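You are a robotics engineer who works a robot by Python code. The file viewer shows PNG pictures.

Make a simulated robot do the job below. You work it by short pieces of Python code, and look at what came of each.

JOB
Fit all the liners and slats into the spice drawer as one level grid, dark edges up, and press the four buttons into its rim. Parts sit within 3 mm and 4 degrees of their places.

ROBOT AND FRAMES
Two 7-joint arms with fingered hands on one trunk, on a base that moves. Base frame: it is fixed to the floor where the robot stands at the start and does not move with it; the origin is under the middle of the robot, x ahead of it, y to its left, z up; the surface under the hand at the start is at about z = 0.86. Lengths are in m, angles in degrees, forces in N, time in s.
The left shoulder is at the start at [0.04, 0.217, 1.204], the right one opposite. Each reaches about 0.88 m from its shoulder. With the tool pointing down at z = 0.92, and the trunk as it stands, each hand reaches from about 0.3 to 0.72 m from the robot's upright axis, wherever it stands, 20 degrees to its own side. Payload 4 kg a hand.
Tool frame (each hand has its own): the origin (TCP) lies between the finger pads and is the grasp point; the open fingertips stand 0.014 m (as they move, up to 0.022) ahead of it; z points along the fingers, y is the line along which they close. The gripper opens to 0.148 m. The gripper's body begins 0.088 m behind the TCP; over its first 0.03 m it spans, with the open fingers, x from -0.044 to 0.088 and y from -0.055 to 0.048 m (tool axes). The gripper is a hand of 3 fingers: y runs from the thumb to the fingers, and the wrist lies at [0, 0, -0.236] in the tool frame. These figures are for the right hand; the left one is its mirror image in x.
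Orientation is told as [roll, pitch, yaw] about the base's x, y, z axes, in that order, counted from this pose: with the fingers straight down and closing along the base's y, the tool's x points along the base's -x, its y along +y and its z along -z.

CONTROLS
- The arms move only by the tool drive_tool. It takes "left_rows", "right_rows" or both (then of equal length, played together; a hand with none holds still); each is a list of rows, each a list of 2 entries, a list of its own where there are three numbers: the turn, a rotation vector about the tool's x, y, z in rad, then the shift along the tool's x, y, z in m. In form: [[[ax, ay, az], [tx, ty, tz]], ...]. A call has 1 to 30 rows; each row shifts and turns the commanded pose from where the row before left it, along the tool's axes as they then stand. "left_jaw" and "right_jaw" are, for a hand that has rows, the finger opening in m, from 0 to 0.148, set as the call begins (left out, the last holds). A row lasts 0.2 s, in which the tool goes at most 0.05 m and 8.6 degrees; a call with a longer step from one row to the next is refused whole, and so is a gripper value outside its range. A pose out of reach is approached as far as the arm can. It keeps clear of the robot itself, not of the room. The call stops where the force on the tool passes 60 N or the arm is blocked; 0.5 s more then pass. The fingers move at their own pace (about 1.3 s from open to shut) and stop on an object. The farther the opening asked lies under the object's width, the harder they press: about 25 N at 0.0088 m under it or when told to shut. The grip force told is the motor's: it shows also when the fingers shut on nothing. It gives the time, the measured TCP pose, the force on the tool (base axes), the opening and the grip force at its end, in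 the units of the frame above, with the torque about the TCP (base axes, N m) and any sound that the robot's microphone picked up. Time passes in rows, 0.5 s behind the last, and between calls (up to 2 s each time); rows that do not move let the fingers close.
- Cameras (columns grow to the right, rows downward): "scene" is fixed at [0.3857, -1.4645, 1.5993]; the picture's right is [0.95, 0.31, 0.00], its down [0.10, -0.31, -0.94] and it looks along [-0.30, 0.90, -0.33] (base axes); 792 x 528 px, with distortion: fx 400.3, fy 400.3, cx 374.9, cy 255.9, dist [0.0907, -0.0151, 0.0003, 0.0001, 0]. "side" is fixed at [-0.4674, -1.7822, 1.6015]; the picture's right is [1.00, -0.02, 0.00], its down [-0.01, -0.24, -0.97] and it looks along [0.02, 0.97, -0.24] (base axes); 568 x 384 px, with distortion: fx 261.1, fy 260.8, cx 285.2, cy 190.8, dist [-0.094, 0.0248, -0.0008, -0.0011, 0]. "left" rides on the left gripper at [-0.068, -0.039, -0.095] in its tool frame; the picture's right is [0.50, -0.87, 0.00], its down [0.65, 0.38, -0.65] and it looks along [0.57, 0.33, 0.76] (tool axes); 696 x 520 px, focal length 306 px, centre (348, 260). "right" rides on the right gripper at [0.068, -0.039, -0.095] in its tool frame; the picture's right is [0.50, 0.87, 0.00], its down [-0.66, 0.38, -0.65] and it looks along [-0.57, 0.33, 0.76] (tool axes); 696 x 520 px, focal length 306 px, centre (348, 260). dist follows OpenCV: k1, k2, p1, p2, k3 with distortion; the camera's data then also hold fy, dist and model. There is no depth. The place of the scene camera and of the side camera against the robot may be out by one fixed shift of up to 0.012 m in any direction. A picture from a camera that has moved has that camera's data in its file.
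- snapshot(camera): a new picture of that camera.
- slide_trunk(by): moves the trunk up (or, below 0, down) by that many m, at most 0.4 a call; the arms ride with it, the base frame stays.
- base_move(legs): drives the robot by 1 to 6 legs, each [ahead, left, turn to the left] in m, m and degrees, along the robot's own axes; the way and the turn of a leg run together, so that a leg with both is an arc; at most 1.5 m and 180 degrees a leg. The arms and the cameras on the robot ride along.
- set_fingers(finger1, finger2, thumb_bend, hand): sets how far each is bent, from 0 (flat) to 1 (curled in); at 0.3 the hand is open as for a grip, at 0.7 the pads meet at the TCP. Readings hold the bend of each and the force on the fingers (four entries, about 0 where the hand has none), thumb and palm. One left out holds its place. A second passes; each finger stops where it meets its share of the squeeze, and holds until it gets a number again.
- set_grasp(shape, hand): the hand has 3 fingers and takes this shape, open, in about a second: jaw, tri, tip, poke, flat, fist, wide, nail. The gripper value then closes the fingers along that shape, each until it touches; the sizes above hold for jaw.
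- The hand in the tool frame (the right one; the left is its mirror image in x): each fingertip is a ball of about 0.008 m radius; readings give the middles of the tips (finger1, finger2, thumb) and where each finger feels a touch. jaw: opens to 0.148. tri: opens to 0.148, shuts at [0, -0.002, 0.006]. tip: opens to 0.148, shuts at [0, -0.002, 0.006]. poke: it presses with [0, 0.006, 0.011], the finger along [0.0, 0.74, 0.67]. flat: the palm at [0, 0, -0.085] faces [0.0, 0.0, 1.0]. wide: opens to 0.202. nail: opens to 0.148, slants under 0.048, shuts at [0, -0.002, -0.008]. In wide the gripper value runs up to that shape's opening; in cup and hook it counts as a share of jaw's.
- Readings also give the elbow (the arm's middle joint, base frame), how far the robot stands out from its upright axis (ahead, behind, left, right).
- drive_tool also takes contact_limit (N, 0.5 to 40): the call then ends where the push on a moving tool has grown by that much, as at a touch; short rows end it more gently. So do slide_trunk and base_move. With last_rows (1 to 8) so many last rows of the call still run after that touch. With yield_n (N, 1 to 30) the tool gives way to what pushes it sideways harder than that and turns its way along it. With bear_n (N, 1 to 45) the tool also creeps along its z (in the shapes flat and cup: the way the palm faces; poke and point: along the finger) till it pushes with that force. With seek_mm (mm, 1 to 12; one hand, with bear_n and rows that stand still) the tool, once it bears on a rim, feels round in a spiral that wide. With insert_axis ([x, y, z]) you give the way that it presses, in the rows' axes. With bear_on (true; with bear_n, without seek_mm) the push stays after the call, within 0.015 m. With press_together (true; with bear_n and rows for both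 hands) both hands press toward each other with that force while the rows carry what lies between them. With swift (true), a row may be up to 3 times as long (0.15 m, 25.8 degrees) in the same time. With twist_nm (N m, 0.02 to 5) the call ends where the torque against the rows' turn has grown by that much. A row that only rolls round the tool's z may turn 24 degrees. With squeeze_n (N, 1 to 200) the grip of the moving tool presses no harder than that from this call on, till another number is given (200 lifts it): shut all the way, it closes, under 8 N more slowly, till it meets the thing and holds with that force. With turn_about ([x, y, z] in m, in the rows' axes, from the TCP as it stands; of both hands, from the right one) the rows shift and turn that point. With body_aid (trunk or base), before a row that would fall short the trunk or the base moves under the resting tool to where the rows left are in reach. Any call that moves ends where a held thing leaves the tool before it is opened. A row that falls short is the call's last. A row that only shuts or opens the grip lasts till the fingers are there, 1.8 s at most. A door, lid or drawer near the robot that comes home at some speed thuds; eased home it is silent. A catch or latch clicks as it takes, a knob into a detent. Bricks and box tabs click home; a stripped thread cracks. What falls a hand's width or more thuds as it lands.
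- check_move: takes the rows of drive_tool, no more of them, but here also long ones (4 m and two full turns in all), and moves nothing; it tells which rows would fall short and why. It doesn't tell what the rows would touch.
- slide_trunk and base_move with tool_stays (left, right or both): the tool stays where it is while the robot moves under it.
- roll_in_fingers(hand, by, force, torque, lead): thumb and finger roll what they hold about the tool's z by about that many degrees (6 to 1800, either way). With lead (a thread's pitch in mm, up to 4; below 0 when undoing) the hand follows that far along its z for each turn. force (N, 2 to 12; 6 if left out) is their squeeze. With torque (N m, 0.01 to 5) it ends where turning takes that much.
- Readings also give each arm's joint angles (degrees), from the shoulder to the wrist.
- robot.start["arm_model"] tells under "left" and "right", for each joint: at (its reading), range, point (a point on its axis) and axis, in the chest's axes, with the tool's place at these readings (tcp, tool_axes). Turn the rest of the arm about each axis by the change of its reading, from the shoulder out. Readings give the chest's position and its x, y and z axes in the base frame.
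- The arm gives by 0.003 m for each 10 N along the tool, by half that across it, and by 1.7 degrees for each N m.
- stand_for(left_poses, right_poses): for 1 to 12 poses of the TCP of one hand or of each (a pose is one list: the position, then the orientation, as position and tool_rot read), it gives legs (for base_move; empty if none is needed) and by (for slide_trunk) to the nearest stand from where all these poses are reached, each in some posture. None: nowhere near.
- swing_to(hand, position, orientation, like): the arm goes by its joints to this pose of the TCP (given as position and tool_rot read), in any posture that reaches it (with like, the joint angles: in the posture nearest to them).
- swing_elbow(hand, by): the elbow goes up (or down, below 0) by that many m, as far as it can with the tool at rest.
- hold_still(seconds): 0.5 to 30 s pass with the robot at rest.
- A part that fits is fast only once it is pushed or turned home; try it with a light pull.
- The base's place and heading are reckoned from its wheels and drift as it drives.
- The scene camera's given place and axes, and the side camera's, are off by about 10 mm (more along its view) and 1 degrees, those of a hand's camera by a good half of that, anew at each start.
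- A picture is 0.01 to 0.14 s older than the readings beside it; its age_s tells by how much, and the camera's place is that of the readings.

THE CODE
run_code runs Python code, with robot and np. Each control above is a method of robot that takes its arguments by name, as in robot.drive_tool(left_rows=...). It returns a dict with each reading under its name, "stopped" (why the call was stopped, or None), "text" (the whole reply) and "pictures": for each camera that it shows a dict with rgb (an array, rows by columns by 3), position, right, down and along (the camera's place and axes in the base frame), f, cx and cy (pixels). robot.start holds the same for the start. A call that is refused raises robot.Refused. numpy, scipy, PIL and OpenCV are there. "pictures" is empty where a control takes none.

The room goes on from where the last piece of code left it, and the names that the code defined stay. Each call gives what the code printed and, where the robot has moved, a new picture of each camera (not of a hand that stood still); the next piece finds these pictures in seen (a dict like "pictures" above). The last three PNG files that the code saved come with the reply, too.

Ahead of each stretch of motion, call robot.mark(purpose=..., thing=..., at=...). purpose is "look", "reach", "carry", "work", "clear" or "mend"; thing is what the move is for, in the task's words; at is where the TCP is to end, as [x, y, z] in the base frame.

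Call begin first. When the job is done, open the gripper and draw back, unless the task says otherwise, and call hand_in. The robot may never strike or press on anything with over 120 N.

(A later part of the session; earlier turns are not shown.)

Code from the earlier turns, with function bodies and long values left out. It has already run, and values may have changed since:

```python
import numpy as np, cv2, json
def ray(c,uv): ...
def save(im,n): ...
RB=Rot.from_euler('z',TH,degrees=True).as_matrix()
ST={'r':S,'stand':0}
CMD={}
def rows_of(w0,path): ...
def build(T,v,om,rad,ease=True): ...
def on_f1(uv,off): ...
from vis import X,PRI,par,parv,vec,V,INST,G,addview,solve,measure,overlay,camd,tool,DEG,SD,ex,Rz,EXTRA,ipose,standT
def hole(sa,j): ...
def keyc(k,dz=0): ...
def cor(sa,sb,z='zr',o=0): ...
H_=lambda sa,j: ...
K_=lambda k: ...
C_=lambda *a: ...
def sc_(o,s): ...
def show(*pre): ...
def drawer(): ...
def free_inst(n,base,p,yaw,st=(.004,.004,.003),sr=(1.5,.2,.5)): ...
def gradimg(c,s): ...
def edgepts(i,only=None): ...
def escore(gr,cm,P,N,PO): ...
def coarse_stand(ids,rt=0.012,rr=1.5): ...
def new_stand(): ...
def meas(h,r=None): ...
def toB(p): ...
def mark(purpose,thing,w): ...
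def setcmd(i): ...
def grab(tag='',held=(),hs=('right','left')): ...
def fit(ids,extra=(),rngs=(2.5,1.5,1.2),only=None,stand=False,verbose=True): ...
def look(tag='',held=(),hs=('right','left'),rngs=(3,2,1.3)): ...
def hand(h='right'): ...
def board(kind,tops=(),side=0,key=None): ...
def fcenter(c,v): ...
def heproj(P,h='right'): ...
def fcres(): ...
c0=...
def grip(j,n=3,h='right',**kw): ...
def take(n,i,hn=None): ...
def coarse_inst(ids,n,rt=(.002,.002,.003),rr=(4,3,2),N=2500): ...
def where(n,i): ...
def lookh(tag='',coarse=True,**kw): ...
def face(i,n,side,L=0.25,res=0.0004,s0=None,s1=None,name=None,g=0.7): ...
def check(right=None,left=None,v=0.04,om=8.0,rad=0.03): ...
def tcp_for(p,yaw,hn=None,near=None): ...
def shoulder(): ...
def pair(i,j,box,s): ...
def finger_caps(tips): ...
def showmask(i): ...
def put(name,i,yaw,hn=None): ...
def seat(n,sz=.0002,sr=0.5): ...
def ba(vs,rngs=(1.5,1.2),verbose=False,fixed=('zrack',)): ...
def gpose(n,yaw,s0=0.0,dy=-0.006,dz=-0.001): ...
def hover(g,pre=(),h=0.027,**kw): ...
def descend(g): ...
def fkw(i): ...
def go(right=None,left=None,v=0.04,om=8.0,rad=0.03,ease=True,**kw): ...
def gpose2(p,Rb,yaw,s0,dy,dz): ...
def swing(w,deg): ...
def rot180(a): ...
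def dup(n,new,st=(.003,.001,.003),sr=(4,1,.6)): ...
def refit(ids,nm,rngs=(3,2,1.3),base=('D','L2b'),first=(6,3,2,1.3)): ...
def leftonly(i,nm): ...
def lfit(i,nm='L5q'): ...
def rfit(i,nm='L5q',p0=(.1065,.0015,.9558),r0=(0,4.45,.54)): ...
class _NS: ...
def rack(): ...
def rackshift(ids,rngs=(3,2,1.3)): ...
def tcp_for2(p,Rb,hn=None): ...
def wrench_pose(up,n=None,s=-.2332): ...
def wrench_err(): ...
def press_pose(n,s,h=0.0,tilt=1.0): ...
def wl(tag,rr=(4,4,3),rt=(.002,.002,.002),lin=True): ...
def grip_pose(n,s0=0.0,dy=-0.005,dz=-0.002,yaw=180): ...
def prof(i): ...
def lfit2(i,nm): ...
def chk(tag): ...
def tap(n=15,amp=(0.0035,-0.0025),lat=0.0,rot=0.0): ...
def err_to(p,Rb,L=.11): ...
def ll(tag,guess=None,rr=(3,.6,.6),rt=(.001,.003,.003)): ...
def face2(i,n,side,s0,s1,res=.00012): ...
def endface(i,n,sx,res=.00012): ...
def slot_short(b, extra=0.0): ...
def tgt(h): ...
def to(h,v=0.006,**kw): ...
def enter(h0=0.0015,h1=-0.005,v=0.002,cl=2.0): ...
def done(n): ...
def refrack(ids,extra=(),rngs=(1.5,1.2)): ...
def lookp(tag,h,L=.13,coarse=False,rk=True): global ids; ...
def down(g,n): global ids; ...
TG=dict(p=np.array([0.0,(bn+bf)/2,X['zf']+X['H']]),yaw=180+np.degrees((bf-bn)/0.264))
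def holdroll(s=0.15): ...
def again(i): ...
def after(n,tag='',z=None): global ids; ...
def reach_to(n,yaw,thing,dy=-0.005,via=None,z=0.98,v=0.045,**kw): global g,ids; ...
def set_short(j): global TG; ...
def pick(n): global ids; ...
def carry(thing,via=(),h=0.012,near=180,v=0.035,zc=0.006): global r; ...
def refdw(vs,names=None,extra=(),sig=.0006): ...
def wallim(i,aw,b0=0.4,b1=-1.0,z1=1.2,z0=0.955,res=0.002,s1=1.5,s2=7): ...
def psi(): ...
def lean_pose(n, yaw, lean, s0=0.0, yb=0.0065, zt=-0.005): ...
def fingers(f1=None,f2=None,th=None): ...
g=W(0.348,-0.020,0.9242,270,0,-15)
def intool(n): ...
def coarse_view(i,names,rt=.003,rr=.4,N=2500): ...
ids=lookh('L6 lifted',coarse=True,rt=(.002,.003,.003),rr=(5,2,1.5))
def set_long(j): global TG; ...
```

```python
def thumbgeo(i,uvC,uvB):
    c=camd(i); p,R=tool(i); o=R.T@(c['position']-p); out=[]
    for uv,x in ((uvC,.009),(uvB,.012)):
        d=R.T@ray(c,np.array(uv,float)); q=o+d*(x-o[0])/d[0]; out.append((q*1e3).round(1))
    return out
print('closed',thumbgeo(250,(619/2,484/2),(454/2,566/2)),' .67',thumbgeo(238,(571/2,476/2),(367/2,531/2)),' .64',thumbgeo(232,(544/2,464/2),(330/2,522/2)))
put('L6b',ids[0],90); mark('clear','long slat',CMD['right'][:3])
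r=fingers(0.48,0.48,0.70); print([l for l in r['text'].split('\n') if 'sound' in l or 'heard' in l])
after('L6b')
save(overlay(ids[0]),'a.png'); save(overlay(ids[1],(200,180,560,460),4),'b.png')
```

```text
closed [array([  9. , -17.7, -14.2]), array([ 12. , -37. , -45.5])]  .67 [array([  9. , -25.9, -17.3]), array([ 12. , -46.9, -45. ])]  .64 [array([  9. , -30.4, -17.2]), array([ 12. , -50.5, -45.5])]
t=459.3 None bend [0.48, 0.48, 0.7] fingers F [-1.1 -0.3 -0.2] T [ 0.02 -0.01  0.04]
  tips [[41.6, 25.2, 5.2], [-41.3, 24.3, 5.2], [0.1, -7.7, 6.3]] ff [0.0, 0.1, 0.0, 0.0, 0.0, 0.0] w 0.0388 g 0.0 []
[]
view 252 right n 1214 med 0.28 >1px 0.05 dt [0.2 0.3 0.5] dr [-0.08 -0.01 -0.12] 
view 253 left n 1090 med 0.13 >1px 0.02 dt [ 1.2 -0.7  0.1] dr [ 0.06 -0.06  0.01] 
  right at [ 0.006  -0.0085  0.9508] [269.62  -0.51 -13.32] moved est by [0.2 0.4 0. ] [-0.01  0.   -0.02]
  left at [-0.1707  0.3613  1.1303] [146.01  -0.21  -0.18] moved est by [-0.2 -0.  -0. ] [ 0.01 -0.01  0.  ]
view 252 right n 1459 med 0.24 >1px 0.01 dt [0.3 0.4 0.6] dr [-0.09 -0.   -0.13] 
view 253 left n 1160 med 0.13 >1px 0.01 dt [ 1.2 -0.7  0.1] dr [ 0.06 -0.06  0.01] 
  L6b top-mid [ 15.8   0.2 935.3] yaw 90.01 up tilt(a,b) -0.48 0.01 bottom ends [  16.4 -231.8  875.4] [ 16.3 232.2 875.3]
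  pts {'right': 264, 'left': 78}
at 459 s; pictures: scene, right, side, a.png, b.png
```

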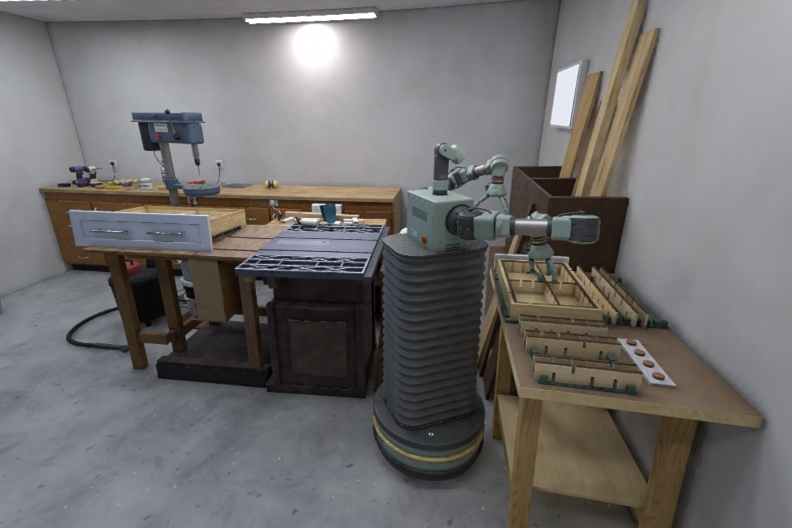

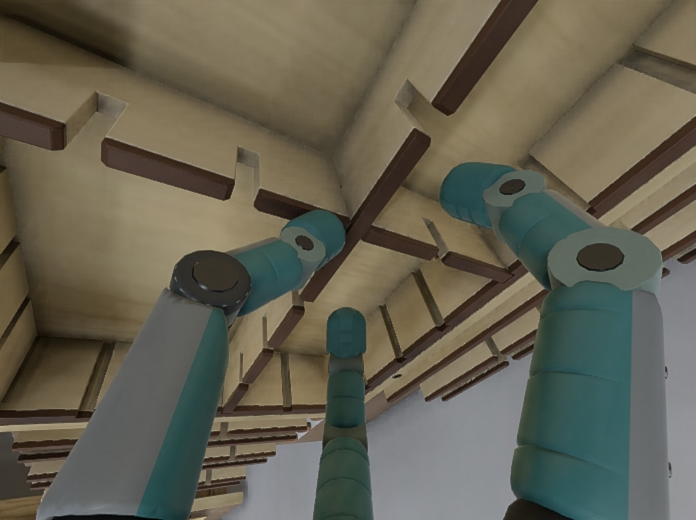

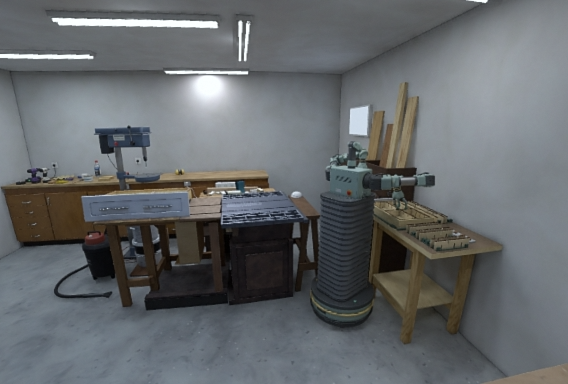

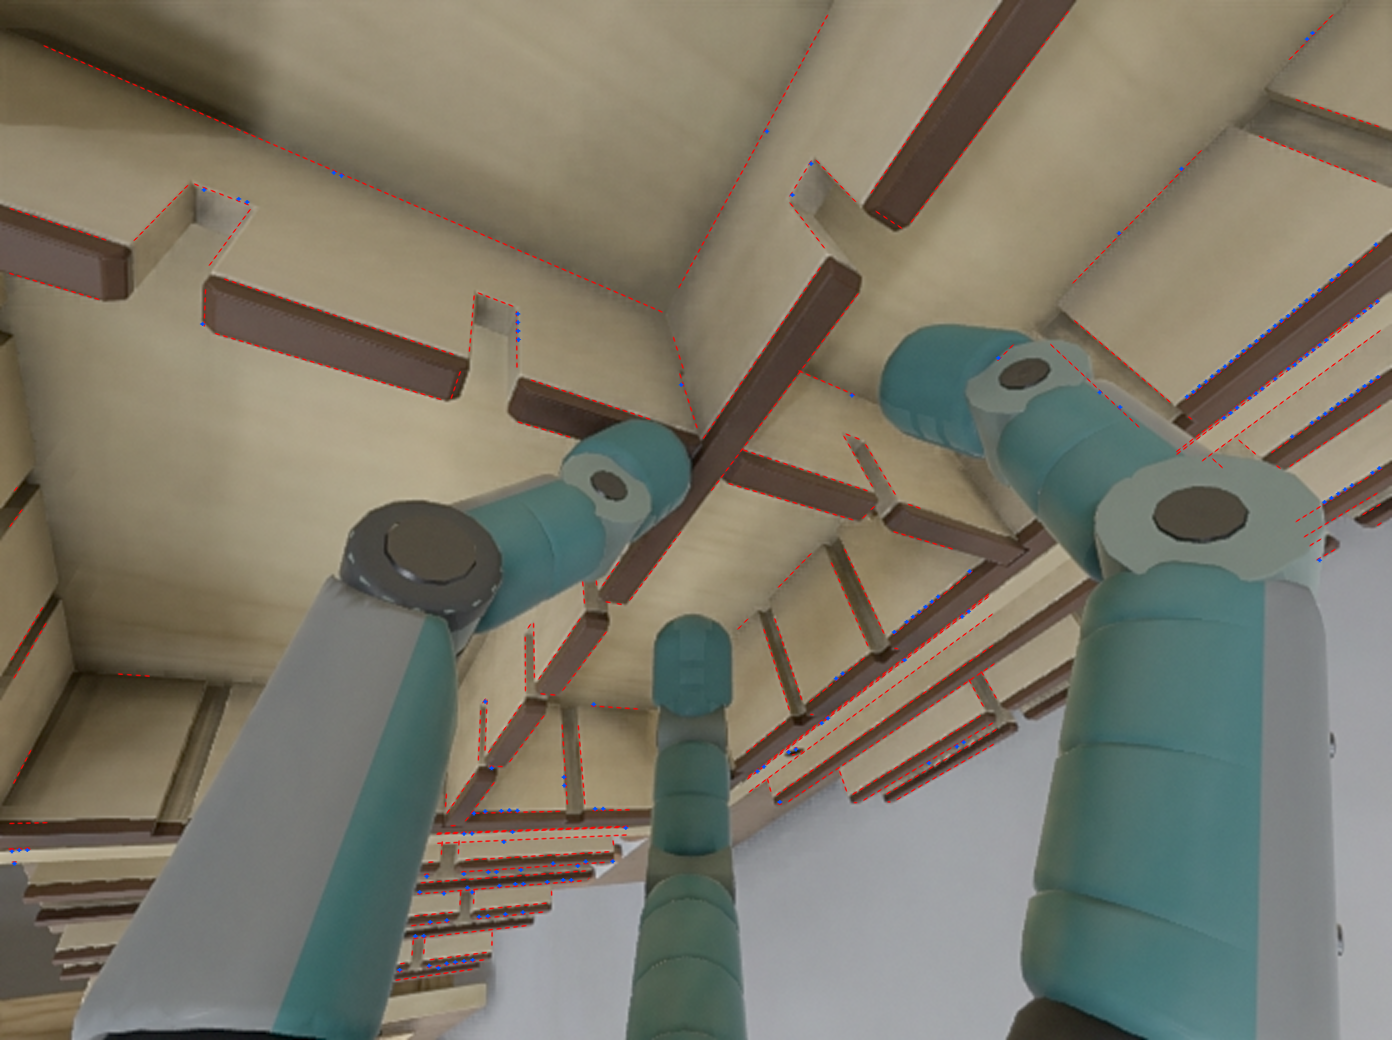

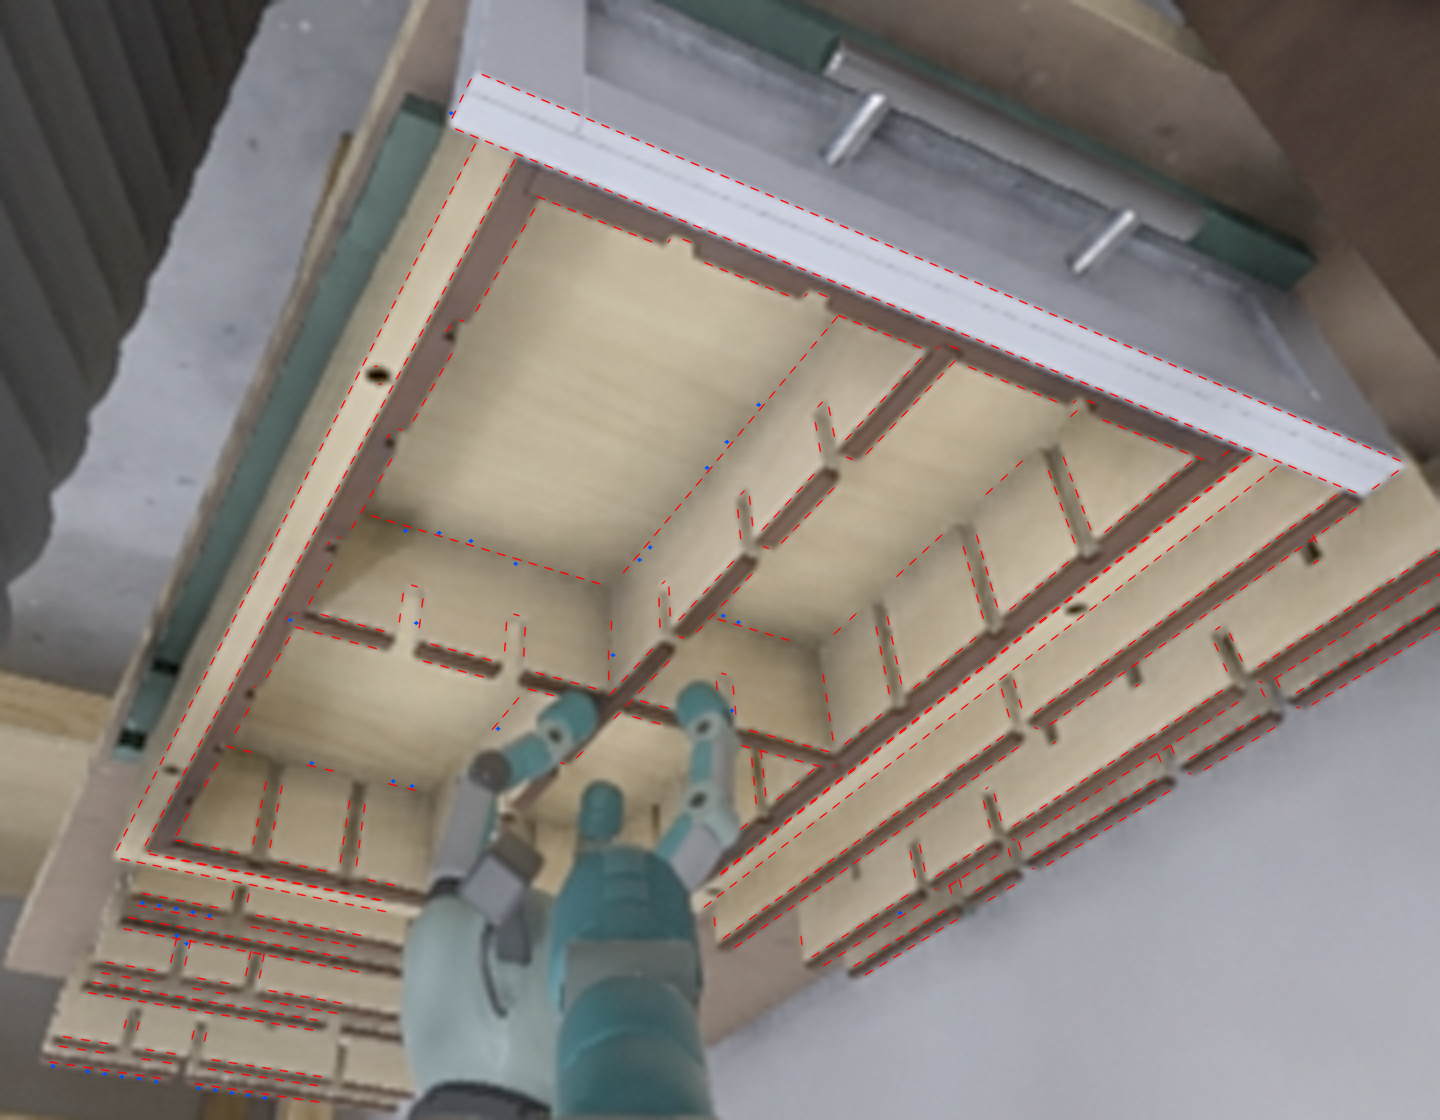

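```python
done('L6b')
def reach3(n,yaw,thing,s0,lean=6,yb=0.0055,via=None,z=0.985,v=0.04,chk=False):
    global g,ids,GP
    GP=dict(n=n,yaw=yaw,lean=lean,s0=s0)
    g=lean_pose(n,yaw,lean,s0=s0,yb=yb,zt=-0.0025); c=CMD['right'].copy(); hv=g.copy(); hv[2]+=0.024
    u=c.copy(); u[2]=max(z,c[2]+0.012); a=g.copy(); a[2]=z-0.008
    P=[u]+list(via or [])+[a,hv]
    r=robot.check_move(right_rows=rows_of(CMD['right'],build(dict(right=P+[g],left=None),0.1,20,0.015)['right'][-30:])) if False else None
    if chk: return check(right=P+[g])
    mark('reach',thing,g[:3])
    r=go(right=P,v=v,om=8,rad=0.015,still=1)
    ids=look(n+' hover'); refrack(ids); where(n,ids[0]); intool(n)
r=reach3('r2',180,'short slat',-0.008,chk=True)
if 'every row is in reach' in r['text']:
    reach3('r2',180,'short slat',-0.008)
    save(overlay(ids[0]),'a.png')
```

```text
view 252 right n 1458 med 0.24 >1px 0.01 dt [0.3 0.4 0.6] dr [-0.09 -0.   -0.13] 
view 253 left n 1161 med 0.13 >1px 0.01 dt [ 1.2 -0.7  0.1] dr [ 0.06 -0.06  0.01] 
  L6b top-mid [ 15.8   0.2 935.4] yaw 90.01 up tilt(a,b) -0.52 -0.00 bottom ends [  16.4 -231.8  875.4] [ 16.3 232.2 875.4]
every row is in reach
t=463.5 right cmd [ 0.0082 -0.5658  0.9499] [180.  -6.   0.] err [-0.3  0.9 -0.8  0.6  0.4  0.1] F [-0.6 -0.4  0.1] T [ 0.02 -0.02  0.  ] w 0.0385 g 0.1 q [  99  118  -95   91 -137  114 -125]
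   ['stops so far: 1, the hardest at 65 N']
view 254 right n 704 med 0.28 >1px 0.08 dt [-2.  -0.4  0.9] dr [-0.09  0.03 -0.12] 
view 255 left n 1368 med 0.14 >1px 0.01 dt [ 1.3 -0.7  0.2] dr [ 0.06 -0.05  0.  ] 
  right at [ 0.0057 -0.5657  0.9491] [180.43  -5.6    0.09] moved est by [-2.5  0.1 -0.9] [0.43 0.4  0.09]
  left at [-0.1703  0.3607  1.1305] [146.    -0.18  -0.16] moved est by [ 0.4 -0.6  0.3] [-0.01  0.03  0.02]
view 254 right n 711 med 0.16 >1px 0.01 dt [-1.7 -0.4  1.1] dr [-0.03  0.01 -0.04] 
view 255 left n 1364 med 0.14 >1px 0.01 dt [ 1.2 -0.7  0.2] dr [ 0.07 -0.05  0.01] 
  right at [ 0.006  -0.5657  0.9492] [180.5   -5.53   0.06] moved est by [0.3 0.  0.1] [ 0.07  0.07 -0.03]
  r2 top-mid [   0.3 -571.1  928.9] yaw -179.93 up tilt(a,b) -0.04 -0.01 bottom ends [-131.7 -571.3  868.9] [ 132.3 -571.   869. ]
board in tool [-5.7  3.4 20.7] tips in board frame [[-49.6, 19.0, 16.7], [35.4, 19.5, 17.5], [-5.9, -13.1, 13.3]]
at 464 s; pictures: scene, right, side, a.png
```

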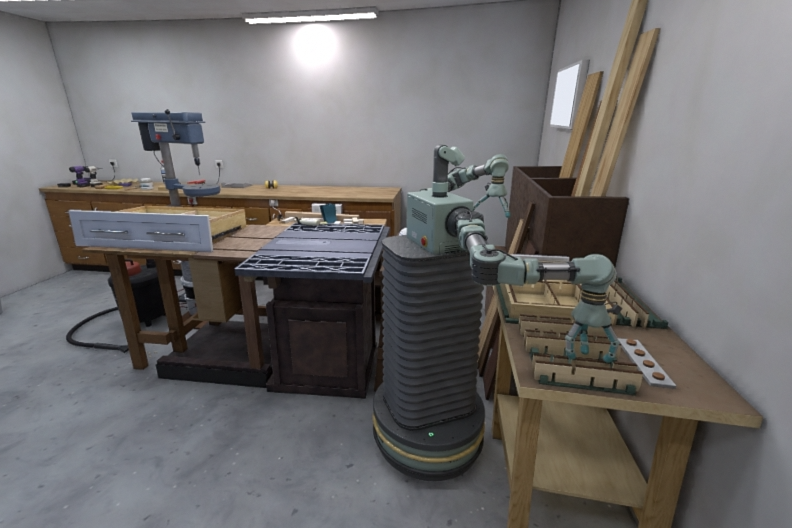

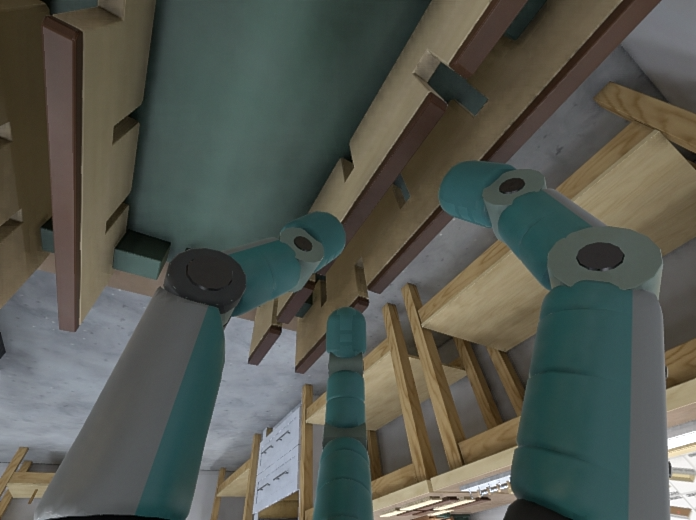

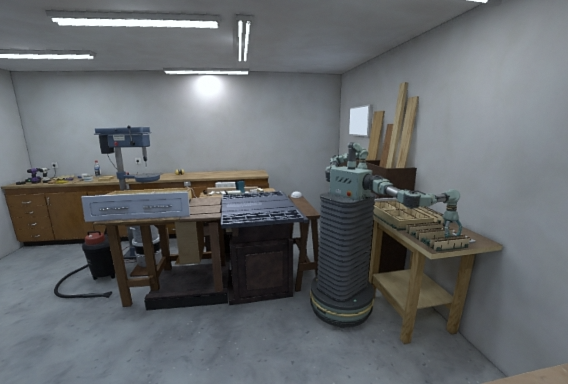

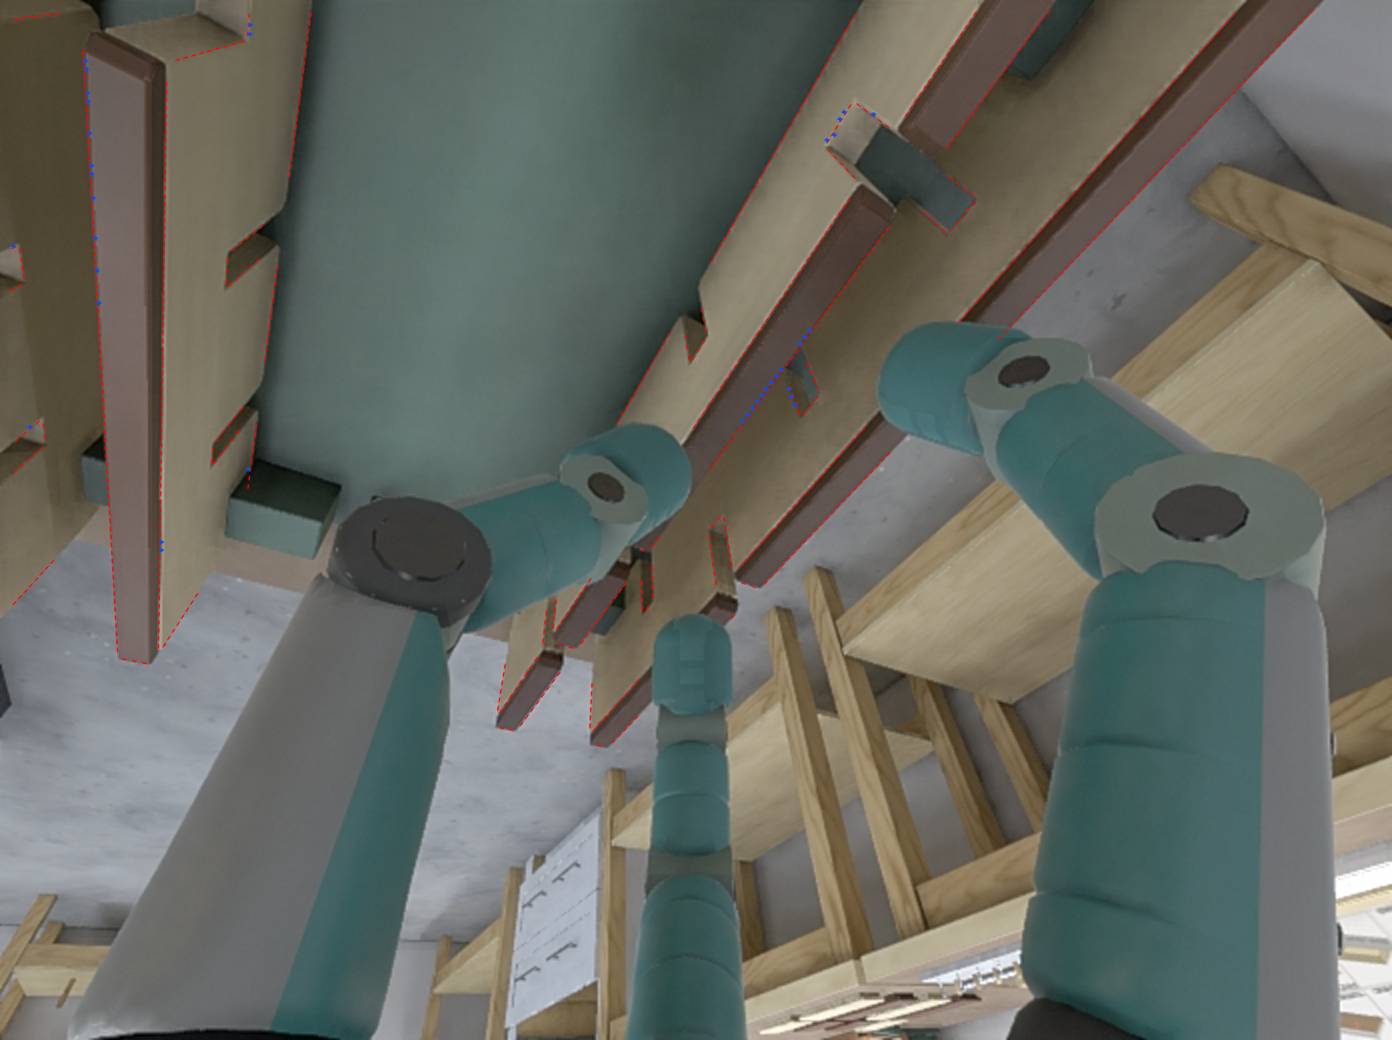

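```python
def down3(yb=0.005):
    global ids,g
    n=GP['n']; g=lean_pose(n,GP['yaw'],GP['lean'],s0=GP['s0'],yb=yb,zt=-0.0025); m=g.copy(); m[2]+=0.014
    r=go(right=[m,g],v=0.006,rad=0.004,om=1,contact_limit=4,still=1)
    ids=look(n+' at grip'); refrack(ids); where(n,ids[0]); intool(n); hand()
down3()
```

```text
t=465.2 right cmd [ 0.0083 -0.5664  0.9259] [180.  -6.   0.] err [ 3.7 -0.7 -1.6 -0.1 -0.   0. ] F [ 0.3 -0.8  0.5] T [-0.   -0.01 -0.02] w 0.0385 g 0.1 q [ 101  118 -101   90 -136  109 -122]
   ['stops so far: 1, the hardest at 65 N']
view 256 right n 741 med 0.27 >1px 0.03 dt [-1.6  0.4  1.2] dr [-0.02 -0.05 -0.03] 
view 257 left n 1362 med 0.13 >1px 0.01 dt [2.3 0.2 0.1] dr [ 0.04 -0.09 -0.04] 
  right at [ 0.0105 -0.5672  0.9246] [179.98  -6.05   0.08] moved est by [ 2.2 -0.8 -1.4] [-0.02 -0.05  0.08]
  left at [-0.1702  0.3605  1.1305] [146.01  -0.17  -0.14] moved est by [ 0.1 -0.2 -0.1] [0.01 0.01 0.02]
view 256 right n 746 med 0.20 >1px 0.02 dt [-1.6  0.4  1.1] dr [-0.02 -0.04 -0.03] 
view 257 left n 1355 med 0.13 >1px 0.00 dt [2.3 0.2 0.1] dr [ 0.04 -0.09 -0.04] 
  right at [ 0.0105 -0.5672  0.9245] [179.98  -6.05   0.08] moved est by [ 0.   0.  -0.1] [ 0.   -0.    0.01]
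  r2 top-mid [   0.4 -571.   928.9] yaw -179.92 up tilt(a,b) -0.04 0.13 bottom ends [-131.6 -571.4  868.8] [ 132.4 -571.   869. ]
board in tool [-10.1   4.3  -4. ] tips in board frame [[-53.7, 21.0, -7.8], [31.3, 20.8, -7.0], [-10.4, -11.5, -11.4]]
  tips [[43.7, 24.3, 5.8], [-41.3, 24.3, 5.2], [0.3, -8.3, 6.2]] ff [0.1, 0.0, 0.0, 0.0, 0.0, 0.0] w 0.0385 g 0.1 []
at 465 s; pictures: scene, right, side
```

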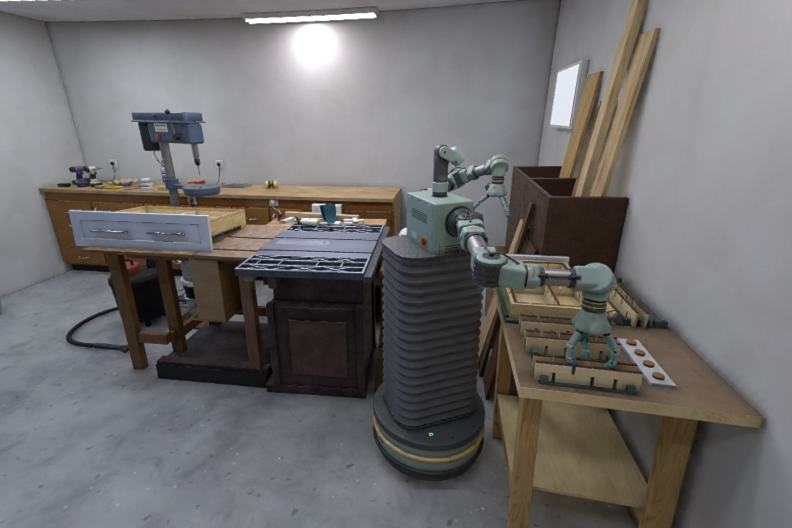

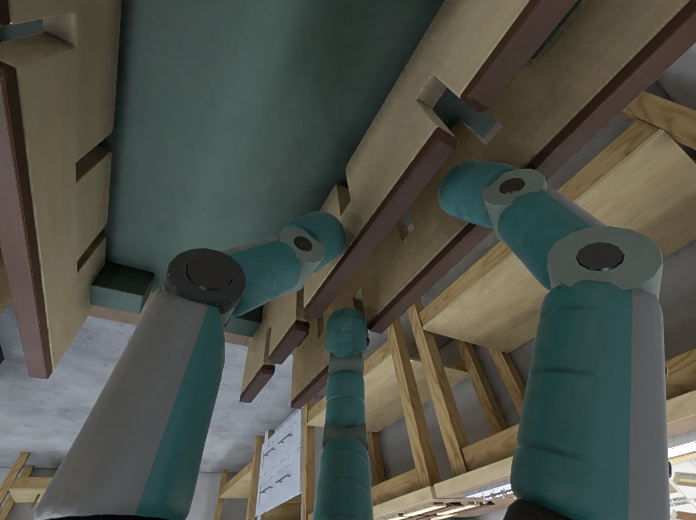

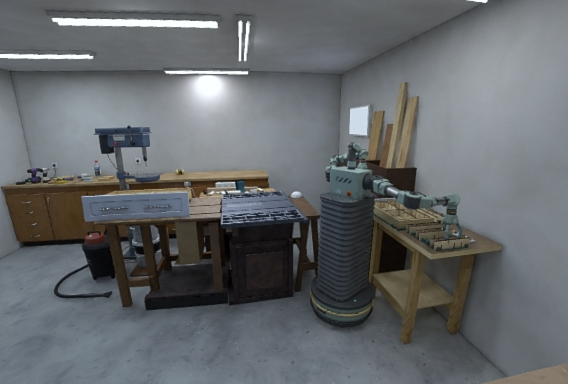

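```python
def pick3(f=0.63,th=0.80):
    global ids,c0
    n=GP['n']; c0=CMD['right'].copy(); hn=take(n,ids[0],INST[n]['base']+'h%d'%ids[0]); ST['roll']=None
    r=fingers(f,f,th)
    ids=lookh(n+' gripped',coarse=True,rt=(.002,.004,.003),rr=(6,1.5,1)); intool(ST['held'])
pick3()
save(overlay(ids[0]),'a.png')
```

```text
t=466.4 None bend [0.54, 0.54, 0.83] fingers F [ 0.3  6.4 -0.1] T [-0.07 -0.03 -0.01]
  tips [[29.0, 20.8, 9.0], [-29.2, 21.3, 8.9], [-0.2, 4.5, 0.0]] ff [6.0, 6.3, 0.0, 0.0, 19.0, 0.0] w 0.0197 g 15.5 [('right_touch', [[0.0293, 0.0161, 0.0083], [-0.0295, 0.0156, 0.0085], [-0.0002, 0.009, 0.0011]])]
view 258 right n 403 med 0.28 >1px 0.03 dt [-1.6  0.7 -0.9] dr [ 0.05 -0.01  0.04] 
view 259 left n 1339 med 0.14 >1px 0.01 dt [ 1.9  0.1 -0.3] dr [ 0.07 -0.02 -0.08] 
  right at [ 0.0117 -0.5634  0.9238] [180.15  -5.85   0.14] moved est by [ 1.2  3.7 -0.7] [0.17 0.2  0.06]
  left at [-0.1703  0.3613  1.1303] [146.03  -0.2   -0.15] moved est by [-0.2  0.8 -0.2] [ 0.03 -0.03 -0.01]
  coarse s6h258 [0.5 8.5 0.6] [-5.03  0.33  0.06] score 0.64
view 258 right n 684 med 0.18 >1px 0.02 dt [-2.2  0.8 -0.9] dr [ 0.02 -0.04  0.01] 
view 259 left n 1352 med 0.14 >1px 0.01 dt [ 1.9  0.1 -0.3] dr [ 0.07 -0.02 -0.09] 
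  right at [ 0.0111 -0.5634  0.9238] [180.13  -5.88   0.12] moved est by [-0.6  0.1 -0. ] [-0.03 -0.03 -0.03]
s6h258.t0=-10.35(0.03)  s6h258.t1=12.86(0.06)  s6h258.t2=-3.89(0.12)  s6h258.r0=-5.25(0.07)  s6h258.r1=0.14(0.06)  s6h258.r2=-0.07(0.04)
  s6h258 top-mid [   0.8 -575.8  929. ] yaw -179.85 up tilt(a,b) -0.11 -5.29 bottom ends [-131.1 -570.6  869. ] [ 132.9 -569.9  869.6]
  pts {'right': 277, 'left': 32}
board in tool [-10.4  12.9  -3.9] tips in board frame [[-39.3, 10.3, -11.3], [18.9, 10.7, -10.8], [-10.1, -7.4, -5.5]]
at 466 s; pictures: scene, right, side, a.png
```

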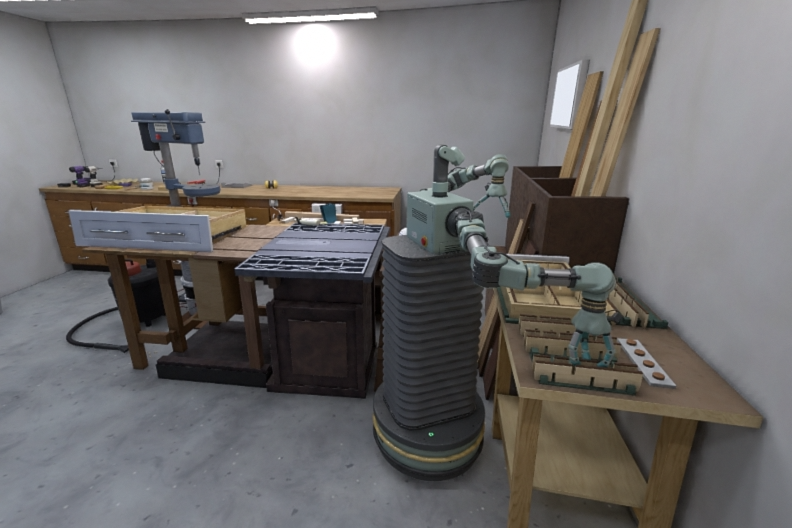

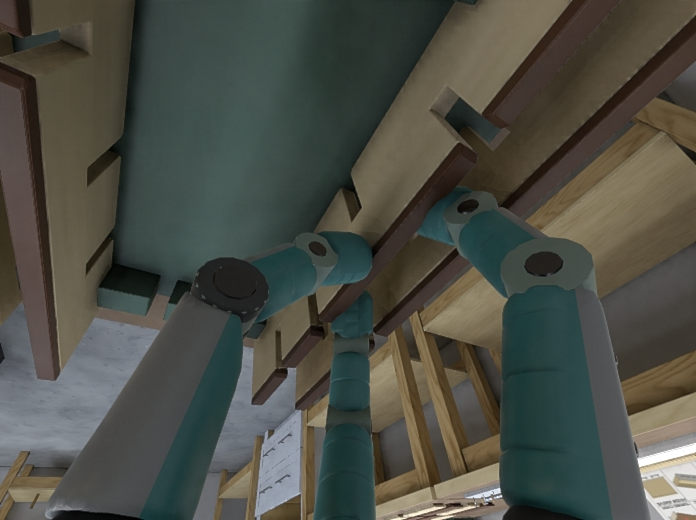

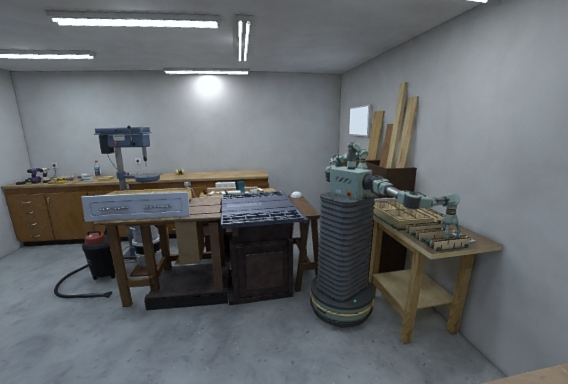

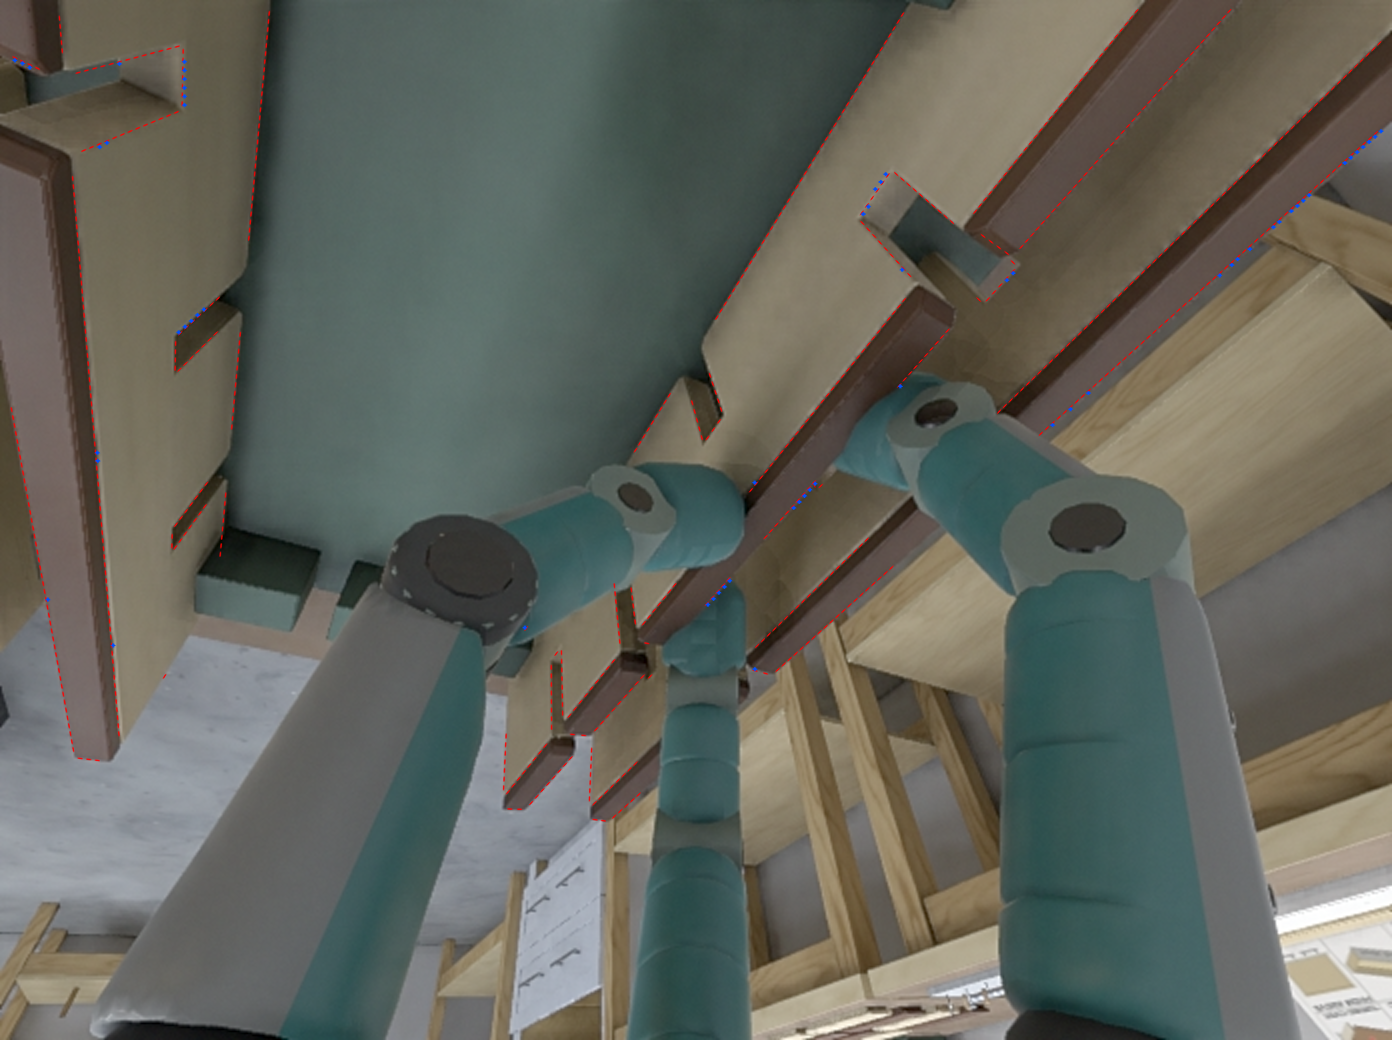

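```python
mark('mend','short slat',g[:3])
r=fingers(th=0.68)
r=fingers(0.61,0.61)
r=fingers(th=0.80)
hn=ST['held']; X[hn+'.t1']=0.007; X[hn+'.r0']=-2*DEG
ids=lookh('r2 gripped 2',coarse=True,rt=(.002,.004,.003),rr=(6,1.5,1)); intool(ST['held'])
save(overlay(ids[0]),'a.png')
```

```text
t=467.5 None bend [0.57, 0.58, 0.68] fingers F [ 0.4 -0.4  0.5] T [ 0.01 -0.01 -0.02]
  tips [[26.3, 11.8, 9.2], [-27.2, 12.1, 8.0], [0.4, -20.3, 11.0]] ff [0.1, 0.0, 0.1, 0.1, 0.0, 0.1] w 0.0271 g 0.1 []
t=468.4 None bend [0.61, 0.61, 0.68] fingers F [-0.3 -0.6 -0.6] T [-0.01 -0.02  0.01]
  tips [[20.5, 11.5, 6.0], [-22.0, 13.0, 6.0], [0.4, -20.3, 11.0]] ff [0.1, 0.0, 0.1, 0.0, 0.1, 0.1] w 0.0243 g 0.3 []
t=469.6 None bend [0.6, 0.6, 0.76] fingers F [-0.6  2.4 -0.6] T [-0.07  0.01  0.04]
  tips [[21.1, 16.7, 5.9], [-20.9, 16.4, 6.9], [-0.2, 0.0, 0.4]] ff [10.8, 11.6, 0.0, 0.0, 23.7, 0.0] w 0.0126 g 22.4 [('right_touch', [[0.0204, 0.0115, 0.0053], [-0.021, 0.0129, 0.0058], [-0.0001, 0.0054, 0.0015]])]
view 260 right n 251 med 0.20 >1px 0.06 dt [-0.4  0.2  0.6] dr [-0.02  0.04 -0.14] 
view 261 left n 1334 med 0.13 >1px 0.01 dt [ 0.4 -0.7  0.3] dr [ 0.05 -0.02 -0.16] 
  right at [ 0.0112 -0.5674  0.9232] [179.99  -6.19   0.08] moved est by [ 0.2 -4.  -0.6] [-0.14 -0.31 -0.04]
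  left at [-0.1703  0.3605  1.1304] [146.02  -0.17  -0.15] moved est by [ 0.  -0.8  0.1] [-0.01  0.03 -0.  ]
  coarse s6h260 [-0.3  2.7  1.6] [-3.71  0.28 -0.09] score 0.70
view 260 right n 709 med 0.17 >1px 0.02 dt [-1.6  0.8  1.2] dr [-0.03 -0.02 -0.09] 
view 261 left n 1359 med 0.14 >1px 0.01 dt [ 0.4 -0.7  0.3] dr [ 0.05 -0.01 -0.16] 
  right at [ 0.01   -0.5668  0.9238] [180.03  -6.21   0.01] moved est by [-1.2  0.6  0.6] [ 0.05 -0.02 -0.07]
s6h260.t0=-9.88(0.03)  s6h260.t1=9.62(0.06)  s6h260.t2=-5.47(0.12)  s6h260.r0=-5.56(0.07)  s6h260.r1=0.59(0.07)  s6h260.r2=-0.02(0.04)
  s6h260 top-mid [   0.1 -575.8  930.2] yaw -179.91 up tilt(a,b) -0.69 -5.28 bottom ends [-131.1 -570.5  868.9] [ 132.8 -570.1  872.1]
  pts {'right': 283, 'left': 32}
board in tool [-9.9  9.6 -5.5] tips in board frame [[-30.8, 9.3, -10.1], [11.2, 9.1, -10.6], [-9.6, -8.2, -7.8]]
at 470 s; pictures: scene, right, side, a.png
```

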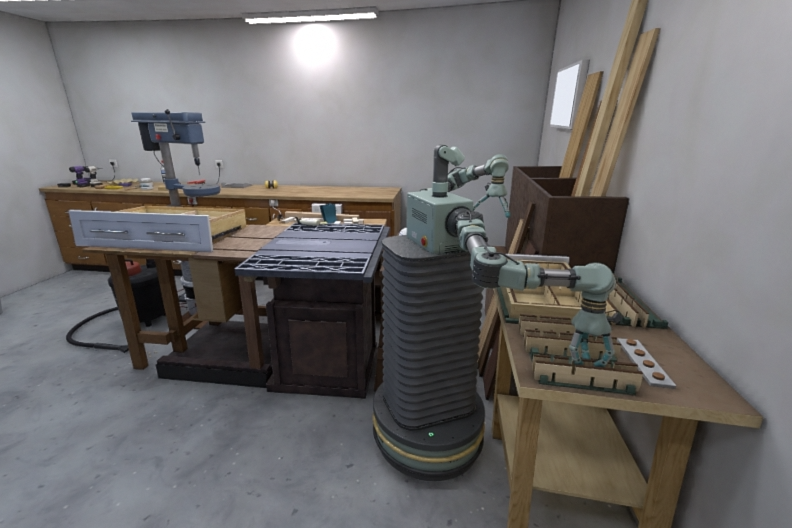

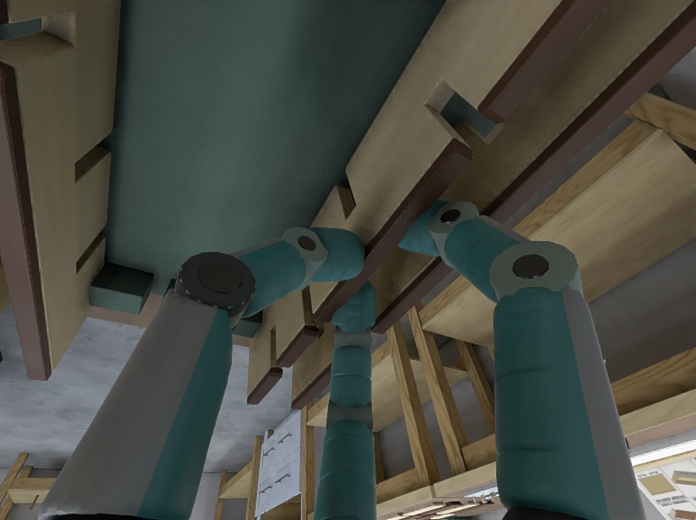

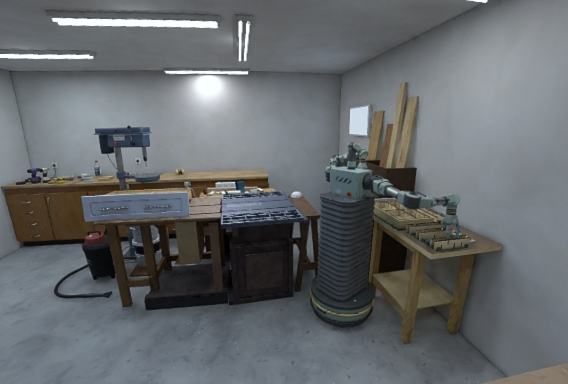

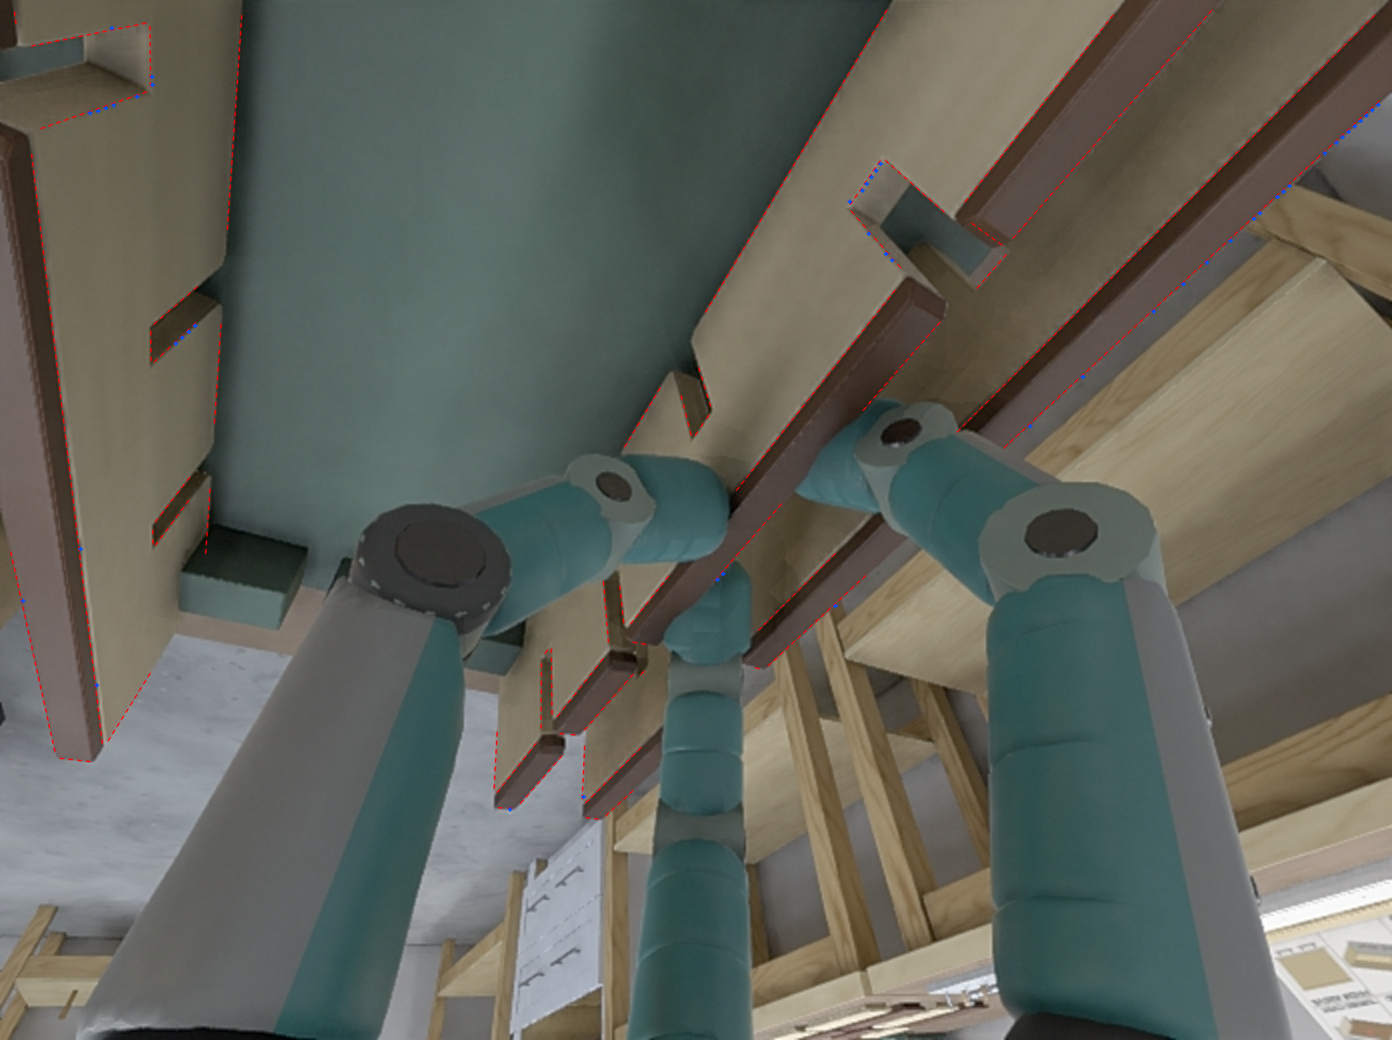

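```python
def lift3(thing,p,yaw,extra=1.0,dest=None):
    global ids
    F=np.array(ST['r']['right_mean force'] if 'right_mean force' in ST['r'] else ST['r']['right_force'])@RB
    Rs,ts=standT(ST['stand']); F=Rs@F; CMD['right'][:2]-=np.where(np.abs(F[:2])>1.2,F[:2],0)*0.0005
    hn=ST['held']; q,Q=ipose(hn,ids[0]); p=np.array(p,float); ax=Q[:,0]; p=p+ax*((q-p)@ax); p[2]=max(q[2],0.929)+0.0005
    w=tcp_for(p,yaw); k=4+int(np.argmax(np.abs(w[4:]))); w[k]+=np.sign(w[k])*extra
    u=w.copy(); u[2]+=0.028
    mark('carry',thing,dest)
    r=go(right=[w,u],v=0.006,om=2.5,rad=0.002,contact_limit=8,still=1); hand()
    ids=lookh('lifted',coarse=True,rt=(.002,.003,.003),rr=(5,2,1.5)); intool(ST['held'])
set_short(0)
lift3('short slat',[0.0003,-0.5711,0.929],180,extra=1.5,dest=[0.01,-0.167,0.95])
```

```text
target {'p': array([-0.0002, -0.1752,  0.9355]), 'yaw': np.float64(179.96954186089013)} -0.17510946646796913 -0.17525193387745047
t=472.1 right cmd [ 0.0099 -0.5628  0.9513] [179.95 -12.99   0.72] err [ 2.5  0.1 -1.5 -0.1  0.4 -0.5] F [-0.6  0.2 -0.6] T [-0.03 -0.03 -0.02] w 0.0131 g 25.0 q [  97  117  -96   97 -143  113 -118]
   ['stops so far: 1, the hardest at 65 N']
  tips [[20.5, 18.6, 7.0], [-20.9, 18.1, 6.5], [0.1, 0.9, -1.1]] ff [12.1, 12.9, 0.0, 0.0, 24.9, 0.0] w 0.0131 g 25.0 [('right_touch', [[0.0211, 0.0136, 0.0046], [-0.021, 0.0127, 0.0062], [0.0005, 0.0044, 0.0052]])]
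view 262 right n 363 med 0.12 >1px 0.01 dt [-0.7  0.6  0.1] dr [ 0.05 -0.    0.02] 
view 263 left n 1314 med 0.13 >1px 0.02 dt [ 0.3 -0.8  0.4] dr [ 0.06 -0.02 -0.16] 
  right at [ 0.0108 -0.563   0.95  ] [179.97 -12.78   0.38] moved est by [ 0.9 -0.2 -1.3] [ 0.03  0.21 -0.35]
  left at [-0.1702  0.3605  1.1304] [146.02  -0.16  -0.15] moved est by [ 0.1  0.  -0. ] [-0.    0.01  0.  ]
  coarse s6h262 [0.1 1.3 0.3] [-4.23  0.42 -0.37] score 0.73
view 262 right n 659 med 0.16 >1px 0.01 dt [-0.8  0.6  0.1] dr [ 0.06 -0.02  0.02] 
view 263 left n 1343 med 0.13 >1px 0.01 dt [ 0.3 -0.8  0.4] dr [ 0.07 -0.02 -0.16] 
  right at [ 0.0107 -0.563   0.95  ] [179.97 -12.78   0.36] moved est by [-0.1  0.  -0. ] [-0.    0.   -0.02]
s6h262.t0=-9.89(0.03)  s6h262.t1=10.71(0.06)  s6h262.t2=-5.84(0.10)  s6h262.r0=-9.68(0.07)  s6h262.r1=1.09(0.06)  s6h262.r2=-0.27(0.04)
  s6h262 top-mid [   0.8 -572.1  958.1] yaw 179.82 up tilt(a,b) -0.86 -2.82 bottom ends [-130.3 -568.7  896.3] [ 133.7 -569.6  900.2]
  pts {'right': 302, 'left': 39}
board in tool [-9.9 10.7 -5.8] tips in board frame [[-30.2, 11.0, -10.9], [11.2, 10.4, -9.7], [-9.8, -8.2, -7.4]]
at 472 s; pictures: scene, right, side
```

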